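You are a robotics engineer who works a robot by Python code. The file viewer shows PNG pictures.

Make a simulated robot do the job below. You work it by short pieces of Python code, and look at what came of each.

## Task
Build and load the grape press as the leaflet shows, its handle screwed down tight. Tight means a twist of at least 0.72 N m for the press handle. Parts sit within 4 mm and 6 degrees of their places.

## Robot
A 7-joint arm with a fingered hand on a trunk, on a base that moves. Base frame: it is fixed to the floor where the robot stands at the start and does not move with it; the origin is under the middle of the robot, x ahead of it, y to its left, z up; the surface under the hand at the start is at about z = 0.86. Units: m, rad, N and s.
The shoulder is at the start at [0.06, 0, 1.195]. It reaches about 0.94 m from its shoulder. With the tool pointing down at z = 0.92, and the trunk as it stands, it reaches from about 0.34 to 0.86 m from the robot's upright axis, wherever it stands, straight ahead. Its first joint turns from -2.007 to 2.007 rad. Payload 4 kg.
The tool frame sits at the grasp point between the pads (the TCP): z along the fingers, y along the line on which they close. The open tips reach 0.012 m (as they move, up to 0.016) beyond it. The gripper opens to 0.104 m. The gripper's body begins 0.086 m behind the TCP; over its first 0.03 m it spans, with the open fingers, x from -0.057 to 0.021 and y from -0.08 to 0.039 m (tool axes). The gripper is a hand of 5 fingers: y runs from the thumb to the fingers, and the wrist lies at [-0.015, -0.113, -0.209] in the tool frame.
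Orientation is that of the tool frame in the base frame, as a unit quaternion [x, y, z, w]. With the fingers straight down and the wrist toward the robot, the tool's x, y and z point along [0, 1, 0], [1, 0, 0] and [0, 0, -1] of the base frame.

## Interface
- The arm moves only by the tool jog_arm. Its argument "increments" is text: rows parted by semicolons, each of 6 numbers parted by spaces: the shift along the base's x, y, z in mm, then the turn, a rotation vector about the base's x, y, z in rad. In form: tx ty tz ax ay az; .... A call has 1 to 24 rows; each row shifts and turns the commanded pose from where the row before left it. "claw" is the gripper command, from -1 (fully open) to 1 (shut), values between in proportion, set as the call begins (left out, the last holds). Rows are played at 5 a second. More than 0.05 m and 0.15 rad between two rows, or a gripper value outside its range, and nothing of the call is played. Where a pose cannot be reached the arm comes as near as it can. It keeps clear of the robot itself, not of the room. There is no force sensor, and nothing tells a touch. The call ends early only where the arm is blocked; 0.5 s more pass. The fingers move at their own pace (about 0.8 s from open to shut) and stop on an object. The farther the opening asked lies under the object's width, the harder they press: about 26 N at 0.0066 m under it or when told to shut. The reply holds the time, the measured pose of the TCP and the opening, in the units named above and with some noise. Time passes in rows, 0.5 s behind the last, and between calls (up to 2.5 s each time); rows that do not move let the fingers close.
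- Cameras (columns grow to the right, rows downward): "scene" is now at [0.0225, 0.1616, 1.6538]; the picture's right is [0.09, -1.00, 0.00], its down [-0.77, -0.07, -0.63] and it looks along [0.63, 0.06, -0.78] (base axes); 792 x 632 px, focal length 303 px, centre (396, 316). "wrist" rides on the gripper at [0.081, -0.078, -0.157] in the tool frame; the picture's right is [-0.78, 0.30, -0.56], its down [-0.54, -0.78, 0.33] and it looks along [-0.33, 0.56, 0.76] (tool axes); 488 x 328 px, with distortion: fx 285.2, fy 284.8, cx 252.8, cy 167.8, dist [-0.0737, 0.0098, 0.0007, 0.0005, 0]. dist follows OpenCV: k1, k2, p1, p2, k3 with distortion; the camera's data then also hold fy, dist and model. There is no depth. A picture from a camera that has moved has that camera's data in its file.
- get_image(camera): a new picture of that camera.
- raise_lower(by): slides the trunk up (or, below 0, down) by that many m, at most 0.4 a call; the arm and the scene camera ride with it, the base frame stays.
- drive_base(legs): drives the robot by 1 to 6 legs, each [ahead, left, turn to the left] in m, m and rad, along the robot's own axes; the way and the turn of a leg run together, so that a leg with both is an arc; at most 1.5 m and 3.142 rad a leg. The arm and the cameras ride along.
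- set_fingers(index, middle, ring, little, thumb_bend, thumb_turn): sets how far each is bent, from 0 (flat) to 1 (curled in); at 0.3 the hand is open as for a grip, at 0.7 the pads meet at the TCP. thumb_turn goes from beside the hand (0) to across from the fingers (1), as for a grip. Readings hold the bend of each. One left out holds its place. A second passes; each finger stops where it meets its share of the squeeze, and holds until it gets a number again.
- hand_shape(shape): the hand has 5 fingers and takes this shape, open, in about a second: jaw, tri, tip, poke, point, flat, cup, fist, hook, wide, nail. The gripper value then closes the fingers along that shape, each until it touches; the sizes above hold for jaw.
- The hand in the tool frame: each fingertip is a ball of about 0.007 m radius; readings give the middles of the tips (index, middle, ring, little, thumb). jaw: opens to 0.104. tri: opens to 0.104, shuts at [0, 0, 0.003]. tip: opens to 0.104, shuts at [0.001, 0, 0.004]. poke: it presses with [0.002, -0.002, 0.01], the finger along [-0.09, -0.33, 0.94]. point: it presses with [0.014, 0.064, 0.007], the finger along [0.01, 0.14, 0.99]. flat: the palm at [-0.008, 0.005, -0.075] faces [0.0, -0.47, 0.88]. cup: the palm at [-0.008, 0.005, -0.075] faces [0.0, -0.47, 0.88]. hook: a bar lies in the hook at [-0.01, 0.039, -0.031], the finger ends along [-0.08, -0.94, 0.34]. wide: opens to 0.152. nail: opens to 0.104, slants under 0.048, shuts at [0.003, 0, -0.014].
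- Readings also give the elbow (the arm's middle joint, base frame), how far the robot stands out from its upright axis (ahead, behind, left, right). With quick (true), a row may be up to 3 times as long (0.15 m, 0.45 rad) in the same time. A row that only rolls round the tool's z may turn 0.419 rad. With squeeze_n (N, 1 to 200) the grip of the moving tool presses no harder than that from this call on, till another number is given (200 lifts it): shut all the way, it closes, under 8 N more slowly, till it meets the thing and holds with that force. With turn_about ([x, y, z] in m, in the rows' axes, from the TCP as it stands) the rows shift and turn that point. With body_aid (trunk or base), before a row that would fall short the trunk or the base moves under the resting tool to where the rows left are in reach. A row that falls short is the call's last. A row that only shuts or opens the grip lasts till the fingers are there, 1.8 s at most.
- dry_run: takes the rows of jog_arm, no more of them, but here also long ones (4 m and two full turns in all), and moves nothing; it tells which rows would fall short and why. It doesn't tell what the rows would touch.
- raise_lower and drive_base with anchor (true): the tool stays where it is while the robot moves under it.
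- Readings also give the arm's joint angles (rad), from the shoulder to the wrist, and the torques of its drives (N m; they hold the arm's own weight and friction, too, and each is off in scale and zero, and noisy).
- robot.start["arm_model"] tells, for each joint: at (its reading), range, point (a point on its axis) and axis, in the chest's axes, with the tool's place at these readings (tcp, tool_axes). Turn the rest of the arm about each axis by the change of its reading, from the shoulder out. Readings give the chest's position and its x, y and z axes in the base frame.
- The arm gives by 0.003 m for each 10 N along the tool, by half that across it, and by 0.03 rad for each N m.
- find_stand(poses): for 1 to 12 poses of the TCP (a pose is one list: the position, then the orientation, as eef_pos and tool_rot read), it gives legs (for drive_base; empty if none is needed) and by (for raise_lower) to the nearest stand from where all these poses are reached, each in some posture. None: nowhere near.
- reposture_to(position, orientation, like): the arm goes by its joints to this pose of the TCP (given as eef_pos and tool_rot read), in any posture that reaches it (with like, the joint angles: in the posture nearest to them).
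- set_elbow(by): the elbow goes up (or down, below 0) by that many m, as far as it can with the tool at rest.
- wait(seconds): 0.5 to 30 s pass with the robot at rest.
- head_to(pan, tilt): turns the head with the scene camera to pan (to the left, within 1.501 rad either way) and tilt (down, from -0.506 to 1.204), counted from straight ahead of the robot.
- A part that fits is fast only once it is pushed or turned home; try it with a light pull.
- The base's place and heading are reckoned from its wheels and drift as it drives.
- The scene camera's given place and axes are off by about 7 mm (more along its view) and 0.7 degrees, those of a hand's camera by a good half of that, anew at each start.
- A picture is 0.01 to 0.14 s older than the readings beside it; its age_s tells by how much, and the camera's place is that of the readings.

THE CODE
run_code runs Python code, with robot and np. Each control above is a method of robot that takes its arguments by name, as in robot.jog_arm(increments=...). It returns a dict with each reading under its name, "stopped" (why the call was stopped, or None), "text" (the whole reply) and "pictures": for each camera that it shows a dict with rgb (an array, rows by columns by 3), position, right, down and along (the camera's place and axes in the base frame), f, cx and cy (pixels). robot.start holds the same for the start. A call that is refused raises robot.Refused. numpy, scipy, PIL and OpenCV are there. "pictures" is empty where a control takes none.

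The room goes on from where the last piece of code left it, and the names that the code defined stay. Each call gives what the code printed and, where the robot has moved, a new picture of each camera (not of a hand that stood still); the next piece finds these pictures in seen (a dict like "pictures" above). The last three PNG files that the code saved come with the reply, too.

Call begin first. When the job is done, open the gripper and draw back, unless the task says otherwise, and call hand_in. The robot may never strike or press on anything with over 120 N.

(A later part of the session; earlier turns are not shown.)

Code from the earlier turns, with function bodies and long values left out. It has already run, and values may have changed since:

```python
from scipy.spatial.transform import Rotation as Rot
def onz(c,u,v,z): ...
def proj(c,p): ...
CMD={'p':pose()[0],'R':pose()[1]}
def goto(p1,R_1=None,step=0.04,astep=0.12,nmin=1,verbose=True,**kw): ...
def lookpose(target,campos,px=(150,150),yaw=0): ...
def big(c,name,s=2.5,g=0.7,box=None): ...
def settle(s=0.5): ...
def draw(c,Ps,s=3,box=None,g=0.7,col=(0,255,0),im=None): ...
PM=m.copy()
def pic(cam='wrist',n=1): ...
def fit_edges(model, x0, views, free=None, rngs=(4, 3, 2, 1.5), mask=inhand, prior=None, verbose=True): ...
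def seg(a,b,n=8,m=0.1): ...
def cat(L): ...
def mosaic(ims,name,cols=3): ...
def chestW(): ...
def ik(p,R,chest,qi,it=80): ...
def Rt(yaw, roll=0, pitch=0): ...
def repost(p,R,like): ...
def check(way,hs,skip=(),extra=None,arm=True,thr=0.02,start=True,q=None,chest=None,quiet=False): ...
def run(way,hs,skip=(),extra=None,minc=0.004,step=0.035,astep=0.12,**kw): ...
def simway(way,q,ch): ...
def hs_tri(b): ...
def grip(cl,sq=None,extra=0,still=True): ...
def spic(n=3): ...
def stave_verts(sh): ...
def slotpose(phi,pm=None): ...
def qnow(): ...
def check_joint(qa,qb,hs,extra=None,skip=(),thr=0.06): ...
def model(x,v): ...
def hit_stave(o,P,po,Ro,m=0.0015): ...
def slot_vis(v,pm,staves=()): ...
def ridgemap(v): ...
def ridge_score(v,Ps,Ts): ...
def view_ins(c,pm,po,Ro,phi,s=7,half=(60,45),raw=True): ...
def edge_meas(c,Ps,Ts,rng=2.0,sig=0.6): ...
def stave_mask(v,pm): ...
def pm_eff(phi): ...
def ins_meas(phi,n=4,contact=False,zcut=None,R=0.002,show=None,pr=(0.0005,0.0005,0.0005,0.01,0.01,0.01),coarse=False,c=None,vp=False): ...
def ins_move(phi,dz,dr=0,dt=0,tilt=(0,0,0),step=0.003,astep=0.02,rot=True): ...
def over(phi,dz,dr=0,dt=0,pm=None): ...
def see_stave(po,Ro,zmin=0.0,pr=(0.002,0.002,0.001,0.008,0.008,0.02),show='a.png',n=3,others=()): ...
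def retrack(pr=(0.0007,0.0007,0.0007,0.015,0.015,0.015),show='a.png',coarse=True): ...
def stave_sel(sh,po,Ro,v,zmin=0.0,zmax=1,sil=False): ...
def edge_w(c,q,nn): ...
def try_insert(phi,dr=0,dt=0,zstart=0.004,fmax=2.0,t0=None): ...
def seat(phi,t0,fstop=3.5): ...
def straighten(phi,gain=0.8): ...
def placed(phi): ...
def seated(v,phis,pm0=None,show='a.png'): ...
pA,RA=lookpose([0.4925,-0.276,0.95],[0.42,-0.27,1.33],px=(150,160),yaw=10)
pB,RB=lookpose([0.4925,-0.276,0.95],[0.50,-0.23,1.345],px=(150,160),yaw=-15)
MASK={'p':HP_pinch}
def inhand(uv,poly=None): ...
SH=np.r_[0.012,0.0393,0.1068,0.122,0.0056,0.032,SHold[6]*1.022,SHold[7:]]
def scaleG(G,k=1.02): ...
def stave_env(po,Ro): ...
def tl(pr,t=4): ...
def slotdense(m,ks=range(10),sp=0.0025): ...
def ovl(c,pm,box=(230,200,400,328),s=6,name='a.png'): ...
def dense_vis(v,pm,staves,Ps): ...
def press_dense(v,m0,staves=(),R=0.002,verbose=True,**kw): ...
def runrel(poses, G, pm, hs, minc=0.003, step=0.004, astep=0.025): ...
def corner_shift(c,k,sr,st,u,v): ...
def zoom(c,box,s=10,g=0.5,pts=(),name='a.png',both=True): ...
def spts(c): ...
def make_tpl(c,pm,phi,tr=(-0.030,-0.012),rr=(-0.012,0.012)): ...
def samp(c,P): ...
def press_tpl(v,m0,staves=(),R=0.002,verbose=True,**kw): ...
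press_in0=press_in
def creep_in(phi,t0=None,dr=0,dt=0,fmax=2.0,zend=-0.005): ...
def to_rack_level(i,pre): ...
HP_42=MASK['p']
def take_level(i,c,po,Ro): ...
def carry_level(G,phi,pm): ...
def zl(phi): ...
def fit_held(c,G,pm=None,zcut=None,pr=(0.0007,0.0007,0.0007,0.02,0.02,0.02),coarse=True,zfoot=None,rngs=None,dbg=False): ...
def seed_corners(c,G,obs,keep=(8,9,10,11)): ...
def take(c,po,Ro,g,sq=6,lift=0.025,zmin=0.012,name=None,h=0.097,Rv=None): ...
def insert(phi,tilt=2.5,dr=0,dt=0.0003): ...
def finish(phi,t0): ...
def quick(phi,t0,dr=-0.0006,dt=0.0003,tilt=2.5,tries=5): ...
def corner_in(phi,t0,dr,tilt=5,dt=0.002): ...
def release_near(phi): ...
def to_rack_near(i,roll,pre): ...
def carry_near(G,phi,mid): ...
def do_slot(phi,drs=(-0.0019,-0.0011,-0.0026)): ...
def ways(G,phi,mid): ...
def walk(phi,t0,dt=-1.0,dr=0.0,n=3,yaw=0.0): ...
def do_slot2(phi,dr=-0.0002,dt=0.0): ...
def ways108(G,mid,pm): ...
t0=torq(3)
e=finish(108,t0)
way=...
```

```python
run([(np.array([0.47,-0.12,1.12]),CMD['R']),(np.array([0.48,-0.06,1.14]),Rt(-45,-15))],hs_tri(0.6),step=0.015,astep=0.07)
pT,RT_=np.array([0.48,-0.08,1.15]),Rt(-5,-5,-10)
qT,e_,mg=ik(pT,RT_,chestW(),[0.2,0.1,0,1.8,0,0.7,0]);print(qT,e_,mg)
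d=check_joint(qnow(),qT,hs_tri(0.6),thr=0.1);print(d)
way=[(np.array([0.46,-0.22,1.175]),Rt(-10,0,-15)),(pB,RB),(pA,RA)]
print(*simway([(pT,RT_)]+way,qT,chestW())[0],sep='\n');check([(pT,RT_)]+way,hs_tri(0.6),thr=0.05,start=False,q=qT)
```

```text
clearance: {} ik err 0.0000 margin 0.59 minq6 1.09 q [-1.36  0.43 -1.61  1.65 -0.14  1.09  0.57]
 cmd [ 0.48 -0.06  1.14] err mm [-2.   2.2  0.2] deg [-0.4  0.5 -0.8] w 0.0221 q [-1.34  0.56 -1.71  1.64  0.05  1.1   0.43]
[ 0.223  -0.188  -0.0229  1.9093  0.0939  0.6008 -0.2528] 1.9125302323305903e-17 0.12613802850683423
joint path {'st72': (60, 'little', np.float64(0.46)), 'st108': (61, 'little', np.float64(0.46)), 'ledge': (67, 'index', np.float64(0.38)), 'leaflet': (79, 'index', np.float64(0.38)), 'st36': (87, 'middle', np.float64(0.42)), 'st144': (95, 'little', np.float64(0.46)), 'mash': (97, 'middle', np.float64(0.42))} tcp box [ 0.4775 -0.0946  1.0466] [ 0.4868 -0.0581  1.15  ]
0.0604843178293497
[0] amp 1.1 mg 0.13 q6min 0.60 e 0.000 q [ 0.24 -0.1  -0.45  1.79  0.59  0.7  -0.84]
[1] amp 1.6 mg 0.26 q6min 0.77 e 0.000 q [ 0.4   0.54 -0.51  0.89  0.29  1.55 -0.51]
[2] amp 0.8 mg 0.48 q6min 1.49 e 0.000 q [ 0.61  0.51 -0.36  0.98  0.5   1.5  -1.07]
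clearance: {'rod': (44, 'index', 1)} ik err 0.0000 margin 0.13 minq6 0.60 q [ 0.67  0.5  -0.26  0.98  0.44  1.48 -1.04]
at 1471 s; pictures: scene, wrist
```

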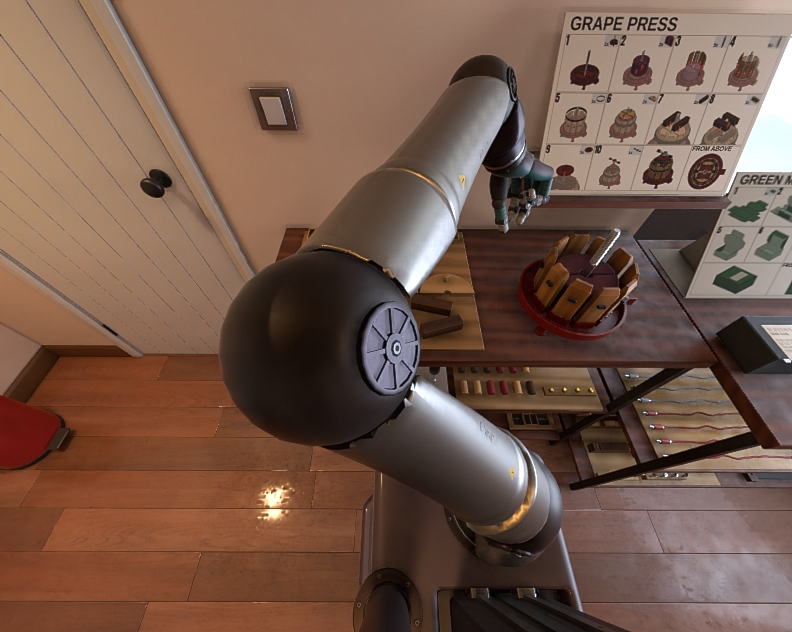

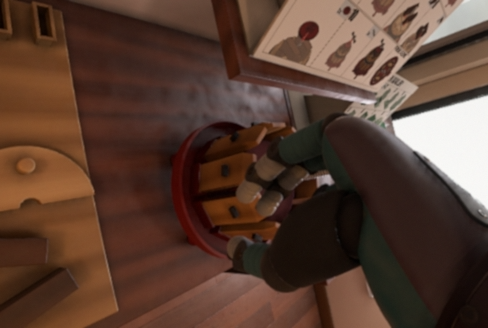

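```python
way=[(np.array([0.55,0.02,1.13]),Rt(-25,-15)),(np.array([0.58,0.10,1.12]),Rt(0,-10))]
print(*simway([(CMD['p'],CMD['R'])]+way,qnow(),chestW())[0],sep='\n')
run(way,hs_tri(0.6),step=0.02,astep=0.08)
pT,RT_=np.array([0.56,0.08,1.13]),Rt(0,0,0)
qT,e_,mg=ik(pT,RT_,chestW(),[0.,0.1,0,1.8,0,0.7,0]);print(qT,e_,mg)
d=check_joint(qnow(),qT,hs_tri(0.6),thr=0.12);print(d)
if d>0.08: repost(pT,RT_,qT)
settle();s0=spic(4);big(s0,'a.png',6,0.7,(505,215,655,350));big(s0,'b.png',6,0.7,(280,215,490,360))
```

```text
[0] amp 0.7 mg 0.63 q6min 0.98 e 0.000 q [-1.23  0.55 -1.44  1.52  0.12  0.98  0.28]
[1] amp 0.9 mg 0.72 q6min 0.82 e 0.000 q [-1.15  0.42 -1.18  1.51  0.23  0.82 -0.03]
clearance: {} ik err 0.0000 margin 0.63 minq6 0.81 q [-1.09  0.37 -1.07  1.51  0.12  0.81  0.05]
 cmd [0.58 0.1  1.12] err mm [-2.5  0.9  1.1] deg [-0.3  0.5 -0.3] w 0.0221 q [-1.17  0.41 -1.19  1.52  0.21  0.83 -0.01]
[-0.1119  0.1279  0.0513  1.5971 -0.1469  0.7833  0.2308] 4.582972960239514e-16 0.44202316615044007
joint path {} tcp box [0.56   0.0791 1.0897] [0.5768 0.1019 1.13  ]
0.1663944242944058
repost cmd [0.56 0.08 1.13] err mm [ 0.3  0.5 -0.3] deg [-0.2 -0.1  0.1] w 0.0221 q [-0.2   0.12 -0.04  1.6  -0.13  0.78  0.22]
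at 1478 s; pictures: scene, wrist, a.png, b.png
```

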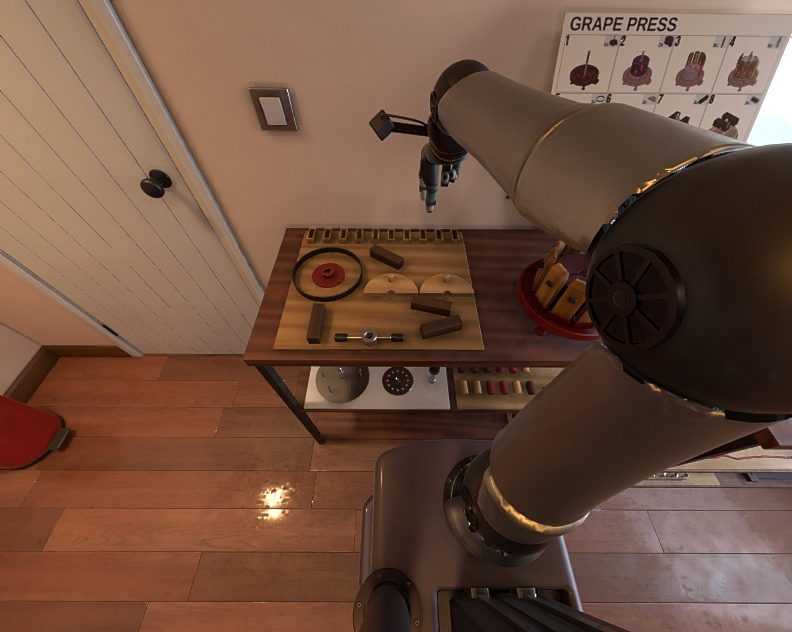

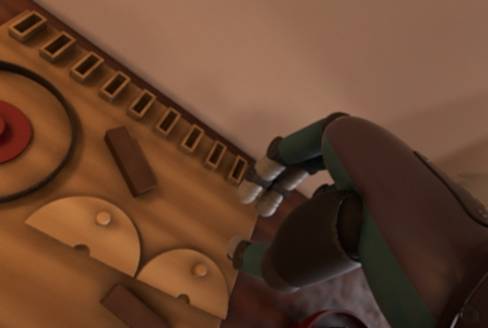

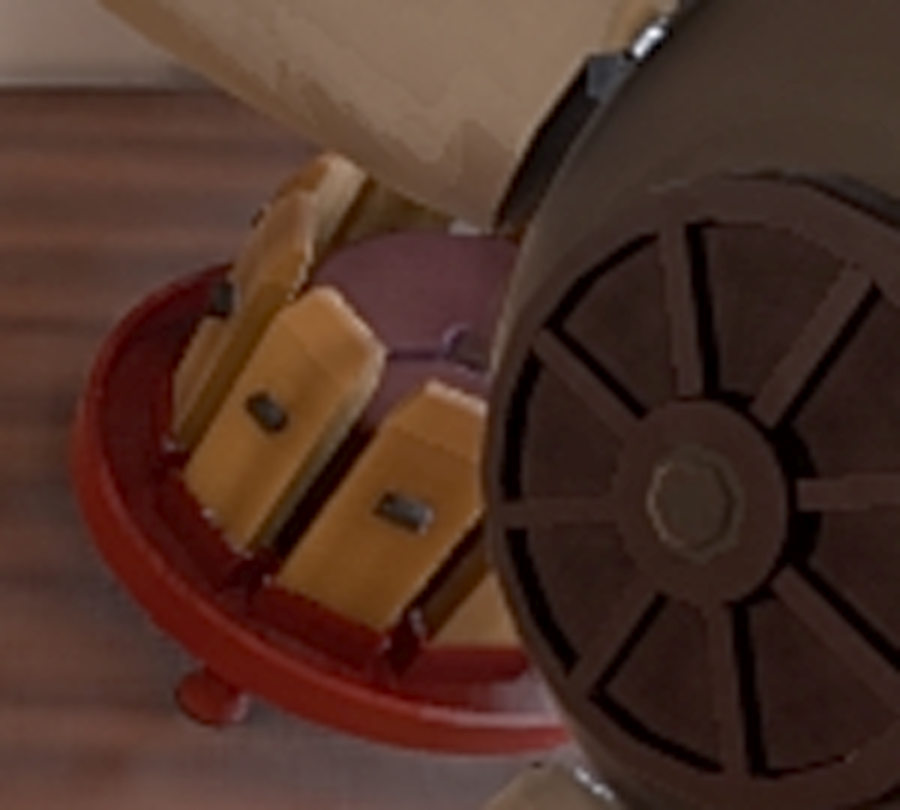

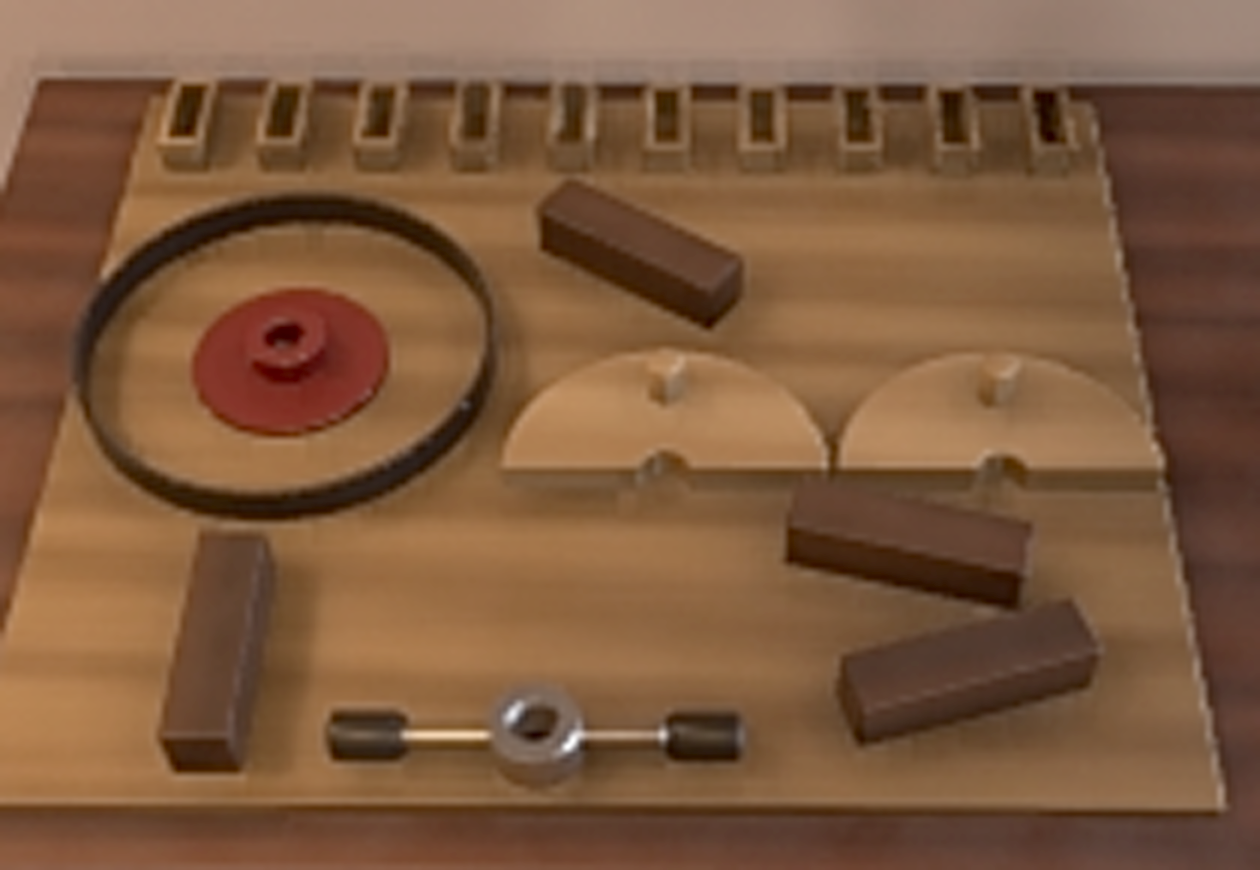

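```python
way=[(np.array([0.50,-0.08,1.16]),Rt(-5,-5,-10)),(np.array([0.47,-0.22,1.175]),Rt(-10,0,-15)),(pB,RB)]
print(*simway([(CMD['p'],CMD['R'])]+way,qnow(),chestW())[0],sep='\n')
run(way,hs_tri(0.6),step=0.022,astep=0.08);settle();vB=pic('wrist',4)
run([(pA,RA)],hs_tri(0.6),step=0.015,astep=0.06);settle();vA=pic('wrist',4)
mosaic([big(vB,None,3,0.6,(0,0,320,328)),big(vA,None,3,0.6,(0,0,320,328))],'a.png',2)
```

```text
[0] amp 0.8 mg 0.18 q6min 0.62 e 0.000 q [-0.04 -0.14 -0.24  1.83 -0.    0.62 -0.16]
[1] amp 1.1 mg 0.17 q6min 0.61 e 0.000 q [-0.01 -0.09 -0.66  1.77  0.55  0.68 -0.8 ]
[2] amp 1.5 mg 0.28 q6min 0.76 e 0.000 q [ 0.3   0.58 -0.75  0.89  0.43  1.57 -0.57]
clearance: {} ik err 0.0000 margin 0.17 minq6 0.61 q [ 0.35  0.55 -0.64  0.89  0.36  1.56 -0.54]
 cmd [ 0.4737 -0.3213  1.1757] err mm [-0.1 -0.3 -0.3] deg [-0.  -0.1  0.2] w 0.022 q [ 0.34  0.55 -0.65  0.9   0.37  1.56 -0.55]
clearance: {} ik err 0.0000 margin 0.45 minq6 1.50 q [ 0.57  0.51 -0.43  0.98  0.53  1.5  -1.08]
 cmd [ 0.464  -0.3467  1.1571] err mm [ 1.3 -0.6  0.1] deg [-0.2 -0.   0.1] w 0.022 q [ 0.54  0.52 -0.48  0.98  0.56  1.51 -1.1 ]
at 1487 s; pictures: scene, wrist, a.png
```

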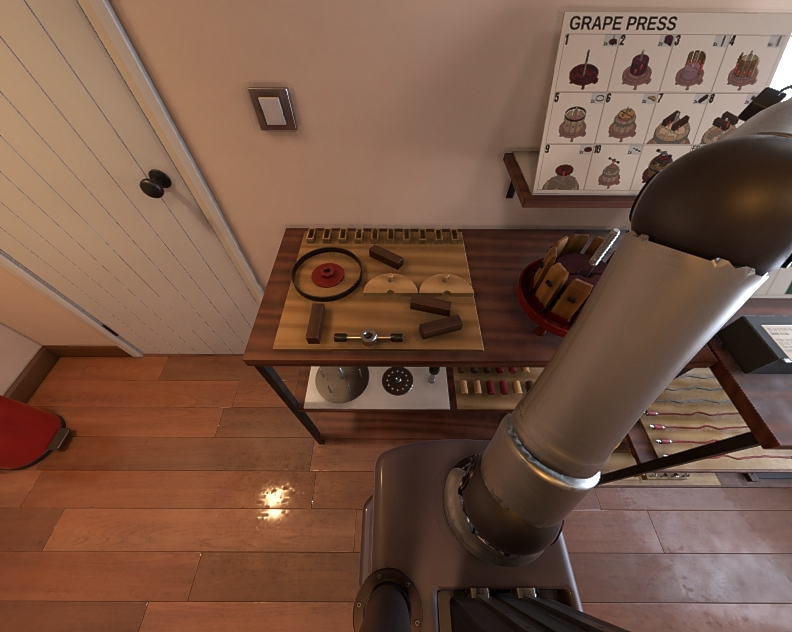

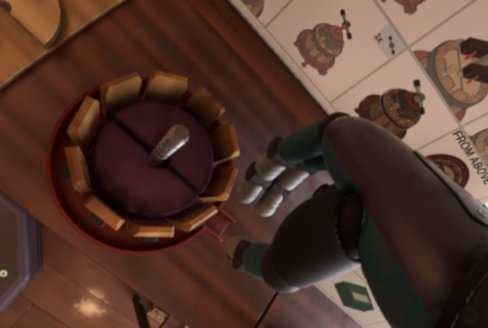

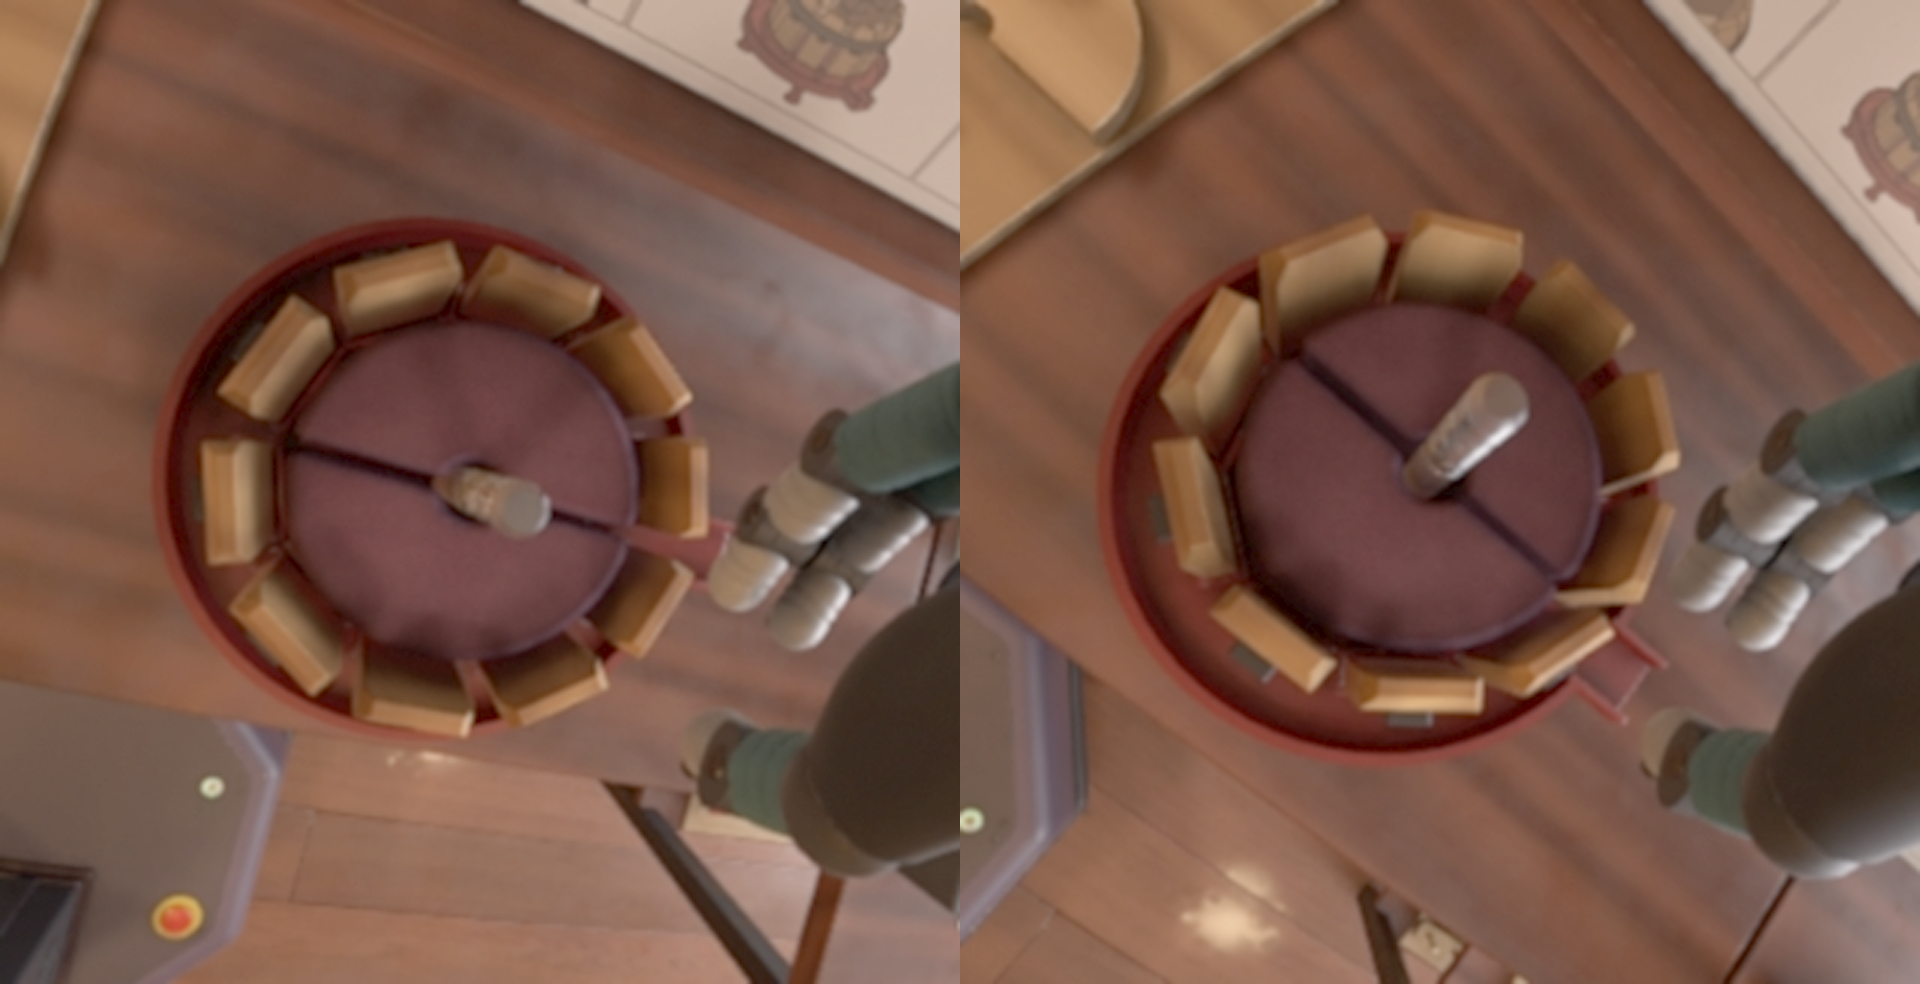

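```python
V,L=stave_verts(SH);print(np.round(V*1000,1))
def tops(pm,phis=range(0,360,36),dz=0):
    out=[]
    for ph in phis:
        po,Ro=slotpose(ph,pm);W=po+Ro.apply(V[8:12])+[0,0,dz]
        for i in range(4): out.append(seg(W[i],W[(i+1)%4],7 if np.linalg.norm(W[i]-W[(i+1)%4])>0.02 else 1,0.1 if np.linalg.norm(W[i]-W[(i+1)%4])>0.02 else 0.5))
    return cat(out)
ims=[]
for v in (vB,vA):
    def model(x,vv):
        pm=PM.copy();pm[:2]+=x[:2];pm[3]+=x[3];return tops(pm,dz=x[2])
    x=fit_edges(model,np.zeros(4),[v],rngs=(2,1.5,1.2))
    ims.append(draw(v,model(x,v)[0],5,(55,55,250,255),g=0.6))
mosaic(ims,'a.png',2)
```

```text
[[  6.  -19.7   0. ]
 [  6.   19.7   0. ]
 [ -6.   19.7   0. ]
 [ -6.  -19.7   0. ]
 [  6.  -19.7 106.8]
 [  6.   19.7 106.8]
 [ -6.   19.7 106.8]
 [ -6.  -19.7 106.8]
 [ -0.4 -16.  122. ]
 [ -0.4  16.  122. ]
 [ -6.   16.  122. ]
 [ -6.  -16.  122. ]]
fit [ 0.0013 -0.001   0.0067 -0.0006] med px [0.34] [109]
fit [-0.0012  0.0004  0.0072  0.0004] med px [0.34] [139]
at 1487 s; pictures: a.png
```

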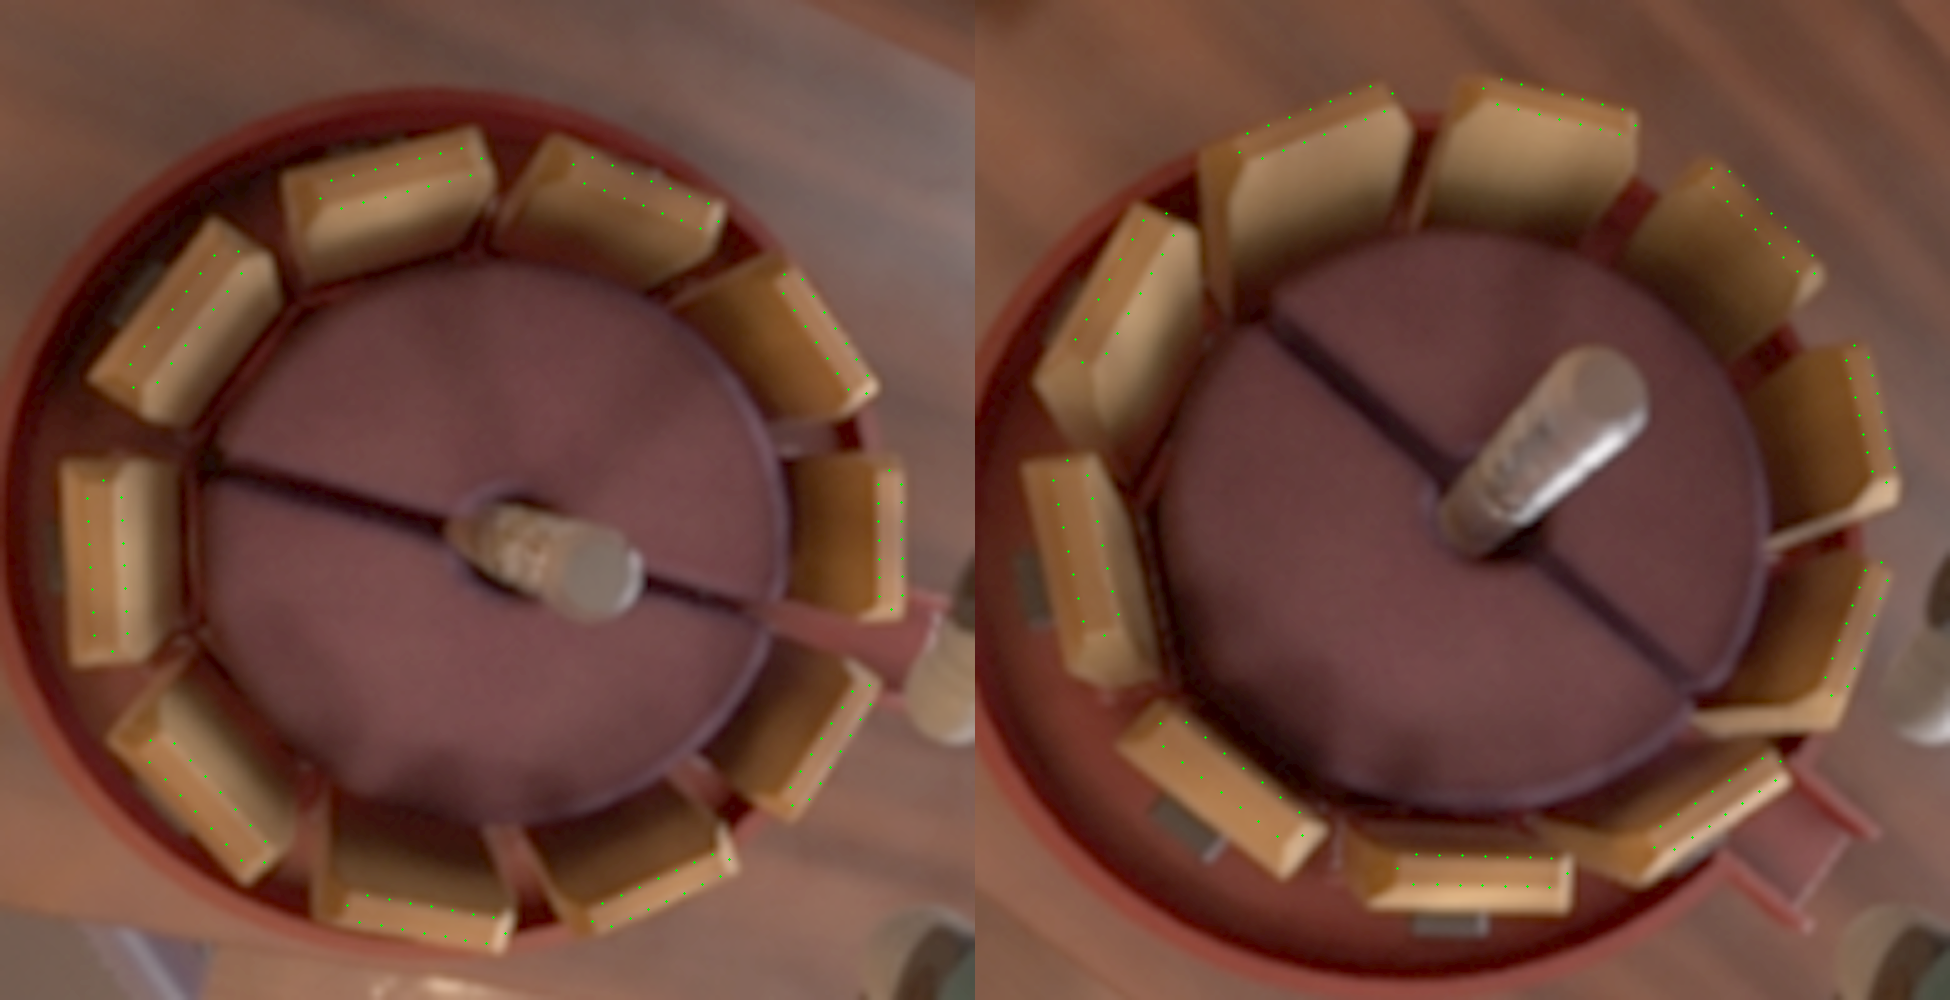

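```python
way=[(pB+[0,0.02,0.01],RB),(np.array([0.47,-0.22,1.175]),Rt(-10,0,-15)),(np.array([0.50,-0.08,1.15]),Rt(-5,-5,-10))]
specs=[([0.55,0.06,0.89],[0.50,0.07,1.17],0),([0.56,0.10,0.89],[0.43,0.19,1.13],-10),([0.60,0.33,0.885],[0.53,0.31,1.16],10),([0.60,0.33,0.885],[0.47,0.42,1.10],0),([0.43,0.24,0.885],[0.42,0.26,1.16],20)]
poses=[lookpose(t,cp,px=(135,165),yaw=y) for t,cp,y in specs]
print(*simway([(CMD['p'],CMD['R'])]+way+poses,qnow(),chestW())[0],sep='\n');check(way+poses,hs_tri(0.6),thr=0.08)
for p,R in poses: print(p)
```

```text
[0] amp 0.8 mg 0.44 q6min 1.50 e 0.000 q [ 0.3   0.51 -0.63  0.93  0.33  1.57 -0.51]
[1] amp 1.7 mg 0.23 q6min 0.69 e 0.000 q [ 0.1  -0.09 -0.57  1.78  0.56  0.69 -0.81]
[2] amp 1.1 mg 0.17 q6min 0.59 e 0.000 q [ 0.05 -0.14 -0.16  1.86  0.02  0.59 -0.18]
[3] amp 0.9 mg 0.20 q6min 0.60 e 0.000 q [-0.01  0.29 -0.09  1.73  0.04  0.73 -0.09]
[4] amp 1.6 mg 0.43 q6min 0.54 e 0.000 q [-0.61  0.11 -0.26  2.07 -1.01  0.64  1.3 ]
[5] amp 1.3 mg 0.45 q6min 0.58 e 0.000 q [-0.33  0.54  0.14  1.42 -0.23  0.72  0.39]
[6] amp 2.2 mg 0.83 q6min 0.70 e 0.000 q [-0.97  0.58 -0.28  1.51 -0.81  0.9   1.26]
[7] amp 1.0 mg 0.59 q6min 0.80 e 0.000 q [-0.41  0.28  0.01  1.75 -0.12  0.89  0.14]
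clearance: {'rod': (48, 'index', 0), 'parts': (61, 'index', 7), 'ledge': (62, 'palm', 3), 'leaflet': (70, 'palm', 3)} ik err 0.0000 margin 0.17 minq6 0.55 q [-0.31  0.28  0.13  1.75 -0.17  0.89  0.18]
[ 0.5358 -0.0162  0.9997]
[0.493  0.0586 1.0016]
[0.5935 0.2447 0.9885]
[0.5486 0.2852 0.9845]
[0.4576 0.1736 0.9902]
at 1487 s; pictures: none, as the robot has not moved
```

```python
run(way,hs_tri(0.6),step=0.025,astep=0.09)
BV=[]
for p,R in poses:
    run([(p,R)],hs_tri(0.6),step=0.02,astep=0.08);settle();BV.append(pic('wrist',4))
mosaic([big(v,None,3,0.7,(0,0,320,328)) for v in BV[:2]],'a.png',2)
mosaic([big(v,None,3,0.7,(0,0,320,328)) for v in BV[2:4]],'b.png',2)
big(BV[4],'c.png',3.5,0.7,(0,0,340,328));
```

```text
clearance: {} ik err 0.0000 margin 0.17 minq6 0.59 q [ 0.17 -0.13 -0.05  1.86  0.06  0.59 -0.21]
 cmd [ 0.5  -0.08  1.15] err mm [ 0.5 -0.5 -0.2] deg [-0.2 -0.1 -0. ] w 0.0221 q [ 0.07 -0.14 -0.15  1.86  0.04  0.6  -0.2 ]
clearance: {} ik err 0.0000 margin 0.18 minq6 0.59 q [ 0.01  0.29 -0.07  1.72  0.03  0.72 -0.09]
 cmd [ 0.5358 -0.0162  0.9997] err mm [-1.2 -1.   0.1] deg [ 0.1  0.1 -0.1] w 0.0221 q [ 0.01  0.28 -0.07  1.73  0.04  0.73 -0.09]
clearance: {} ik err 0.0000 margin 0.43 minq6 0.54 q [-0.6   0.11 -0.25  2.07 -1.01  0.64  1.3 ]
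 cmd [0.493  0.0586 1.0016] err mm [-0.8 -0.8 -0.9] deg [-0.  -0.1  0.1] w 0.0221 q [-0.56  0.1  -0.21  2.07 -1.02  0.64  1.3 ]
clearance: {} ik err 0.0000 margin 0.43 minq6 0.59 q [-0.3   0.55  0.17  1.42 -0.25  0.72  0.4 ]
 cmd [0.5935 0.2447 0.9885] err mm [ 0.4 -1.3 -0.5] deg [-0.1  0.1  0. ] w 0.0221 q [-0.3   0.54  0.17  1.42 -0.26  0.72  0.4 ]
clearance: {} ik err 0.0000 margin 0.82 minq6 0.70 q [-0.94  0.57 -0.24  1.51 -0.84  0.91  1.28]
 cmd [0.5486 0.2852 0.9845] err mm [-0.1  1.1  0.7] deg [-0.1  0.   0.2] w 0.0221 q [-0.97  0.57 -0.28  1.52 -0.82  0.9   1.26]
clearance: {} ik err 0.0000 margin 0.59 minq6 0.80 q [-0.4   0.28  0.02  1.75 -0.12  0.89  0.14]
 cmd [0.4576 0.1736 0.9902] err mm [ 1.7 -0.1  2.4] deg [ 0.2 -0.   0.4] w 0.0221 q [-0.4   0.28  0.01  1.74 -0.11  0.89  0.13]
at 1507 s; pictures: scene, wrist, a.png, b.png, c.png
```

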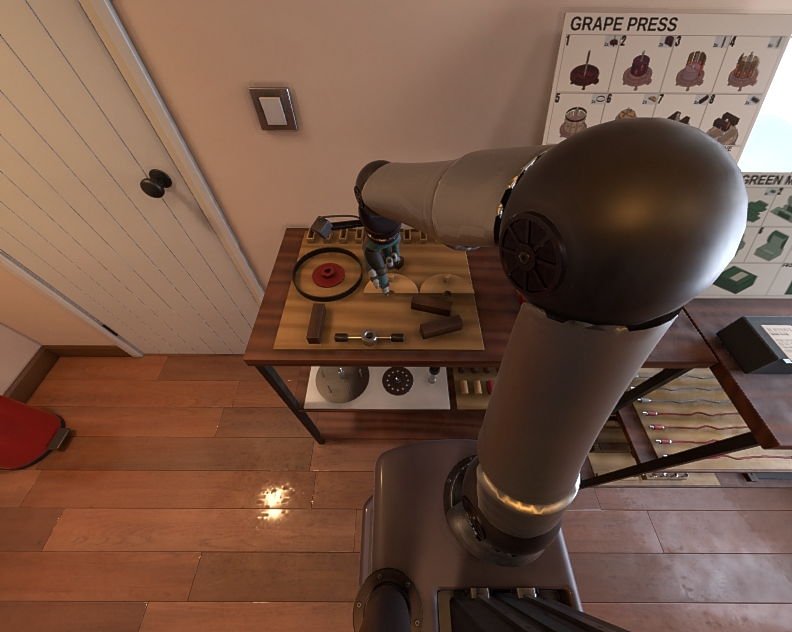

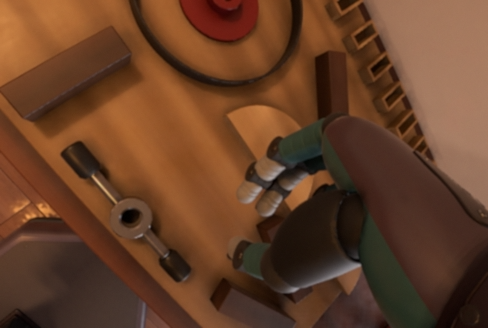

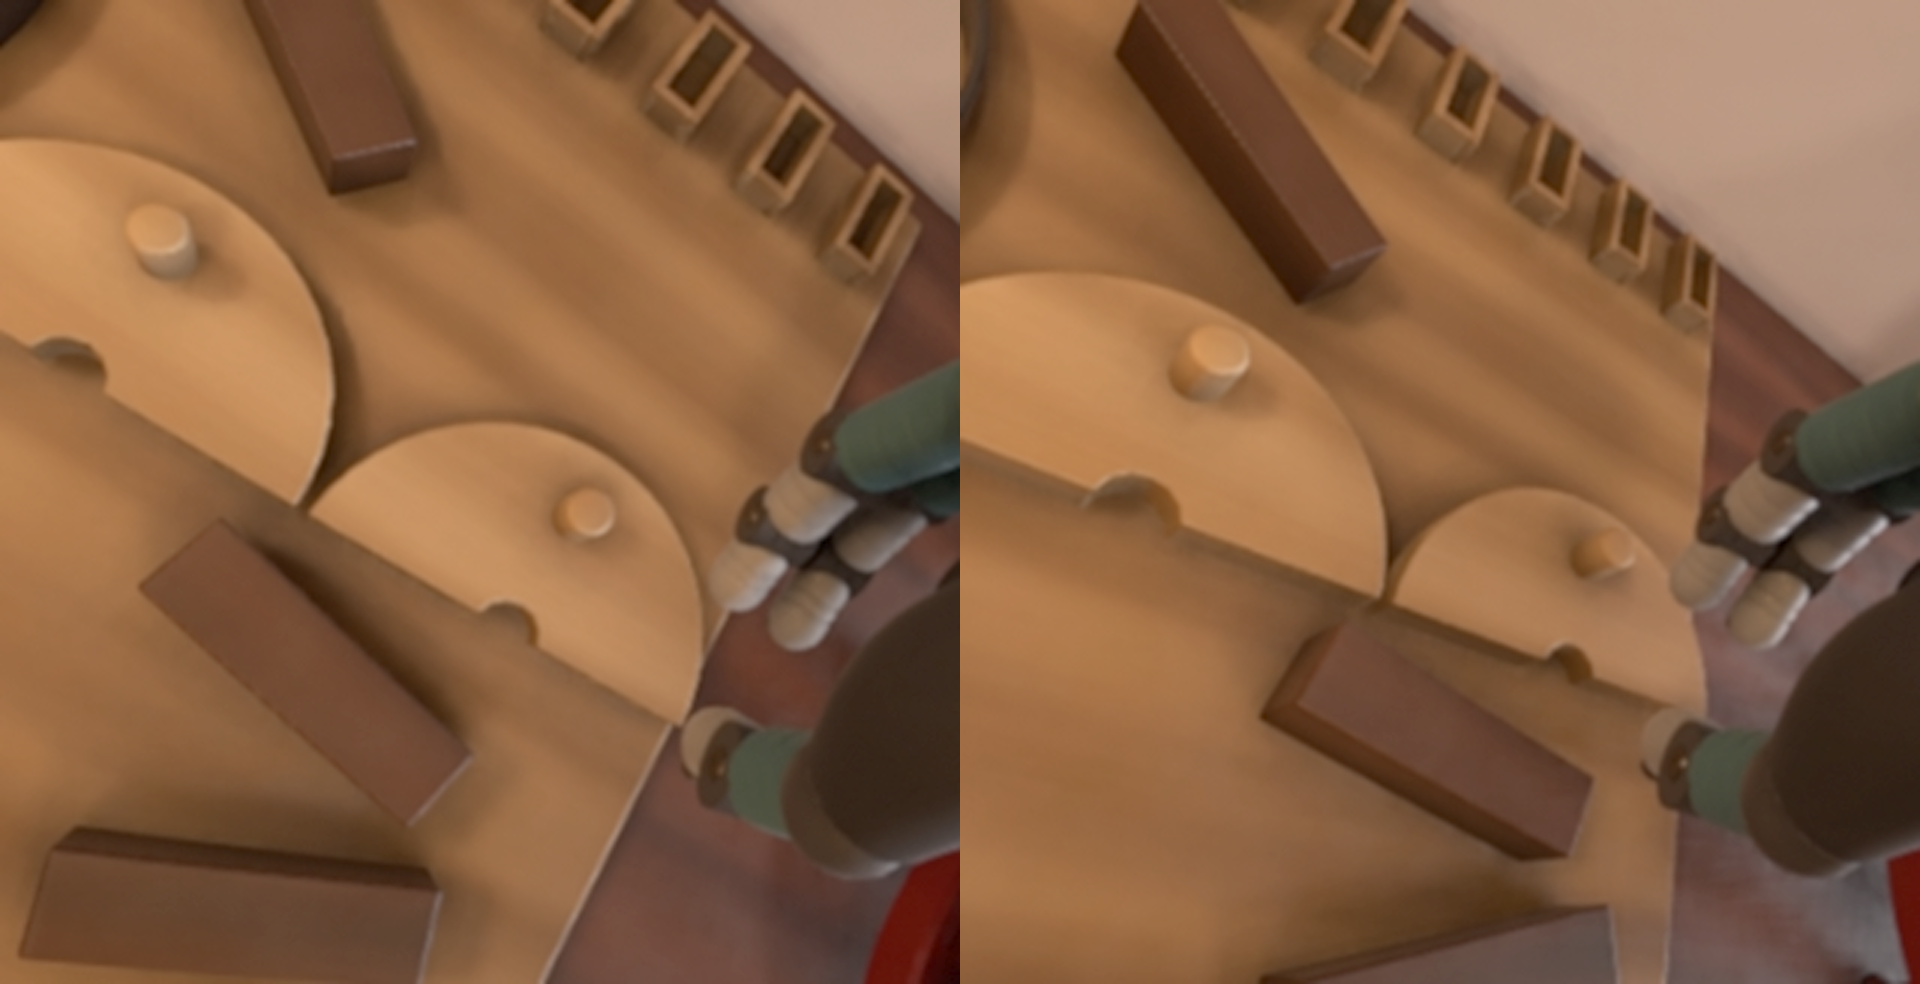

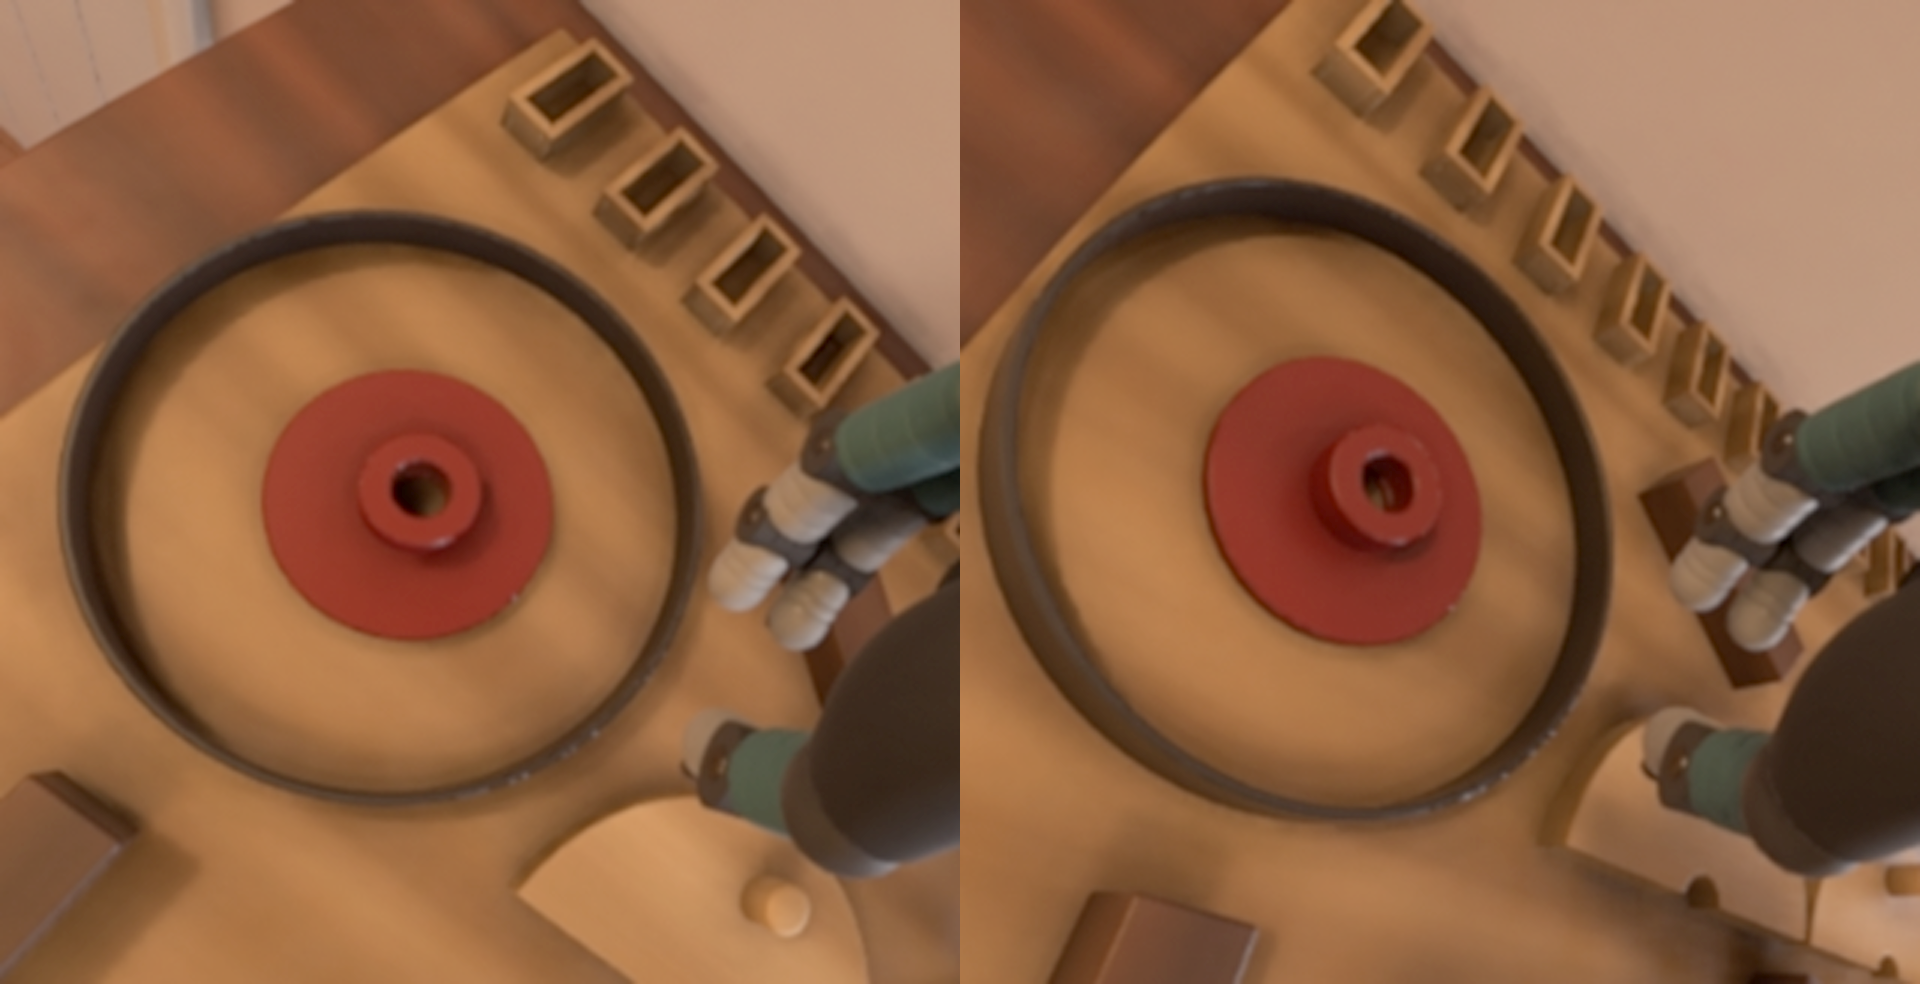

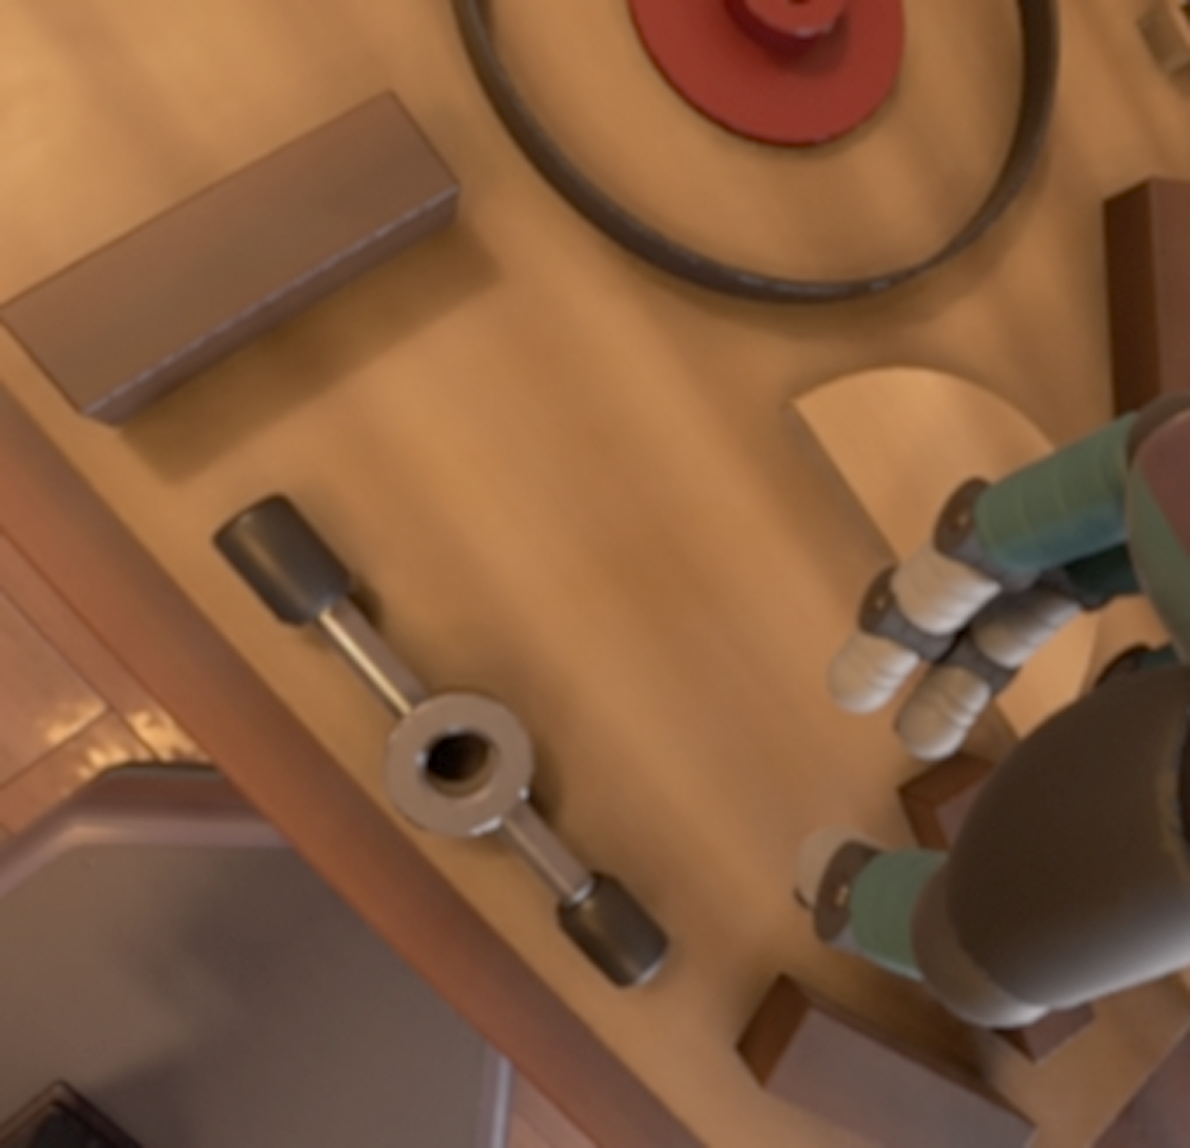

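```python
def ring_sel(v,po,Ro,ri,ro,h,n=72):
    a=np.arange(n)*2*np.pi/n;er=np.stack([np.cos(a),np.sin(a),0*a],1);et=np.stack([-np.sin(a),np.cos(a),0*a],1)
    cor=[(ri,0),(ro,0),(ri,h),(ro,h)];U=np.stack([proj(v,po+Ro.apply(er*r+[0,0,z])) for r,z in cor],1)
    P0=po+Ro.apply(er*ri);t=proj(v,P0+Ro.apply(et)*0.001)-proj(v,P0);t/=np.linalg.norm(t,axis=1)[:,None];nn=np.stack([-t[:,1],t[:,0]],1)
    s=(U*nn[:,None,:]).sum(2);return np.array([(a[i],k) for i in range(n) for k in (s[i].argmin(),s[i].argmax())])
def ring_pts(sel,po,Ro,ri,ro,h):
    a=sel[:,0];k=sel[:,1].astype(int);r=np.array([ri,ro,ri,ro])[k];z=np.array([0,0,h,h])[k]
    return po+Ro.apply(np.stack([r*np.cos(a),r*np.sin(a),z],1)),Ro.apply(np.stack([-np.sin(a),np.cos(a),0*a],1))
I3=Rot.identity()
print(onz(BV[2],62/3,490/3,0.893),onz(BV[2],702/3,500/3,0.893),onz(BV[2],370/3,210/3,0.893),onz(BV[2],400/3,806/3,0.893))
vs=[BV[2],BV[3],BV[4]]
x0=np.array([0.091,0.0945,0.015,0.603,0.3288,0.603,0.3288,0.603,0.3288])
for it in range(2):
    sels={id(v):ring_sel(v,np.r_[x0[3+2*i:5+2*i],0.879],I3,*x0[:3]) for i,v in enumerate(vs)}
    def model(x,v):
        i=[id(w) for w in vs].index(id(v));return ring_pts(sels[id(v)],np.r_[x[3+2*i:5+2*i],0.879],I3,*x[:3])
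    x0=fit_edges(model,x0,vs,rngs=(3,2,1.5) if it==0 else (1.5,1.2))
HX=x0
mosaic([draw(v,model(x0,v)[0],4,(0,50,245,290),g=0.6) for v in vs[:2]],'a.png',2)
```

```text
[0.538  0.3965 0.893 ] [0.6657 0.2579 0.893 ] [0.6607 0.4047 0.893 ] [0.5282 0.2724 0.893 ]
fit [0.0901 0.0937 0.0159 0.6028 0.3299 0.6019 0.3316 0.6024 0.3294] med px [0.4, 0.54, 0.11] [123, 132, 66]
fit [0.0902 0.0937 0.016  0.6028 0.33   0.602  0.3317 0.6024 0.3294] med px [0.41, 0.53, 0.09] [123, 128, 66]
at 1507 s; pictures: a.png
```

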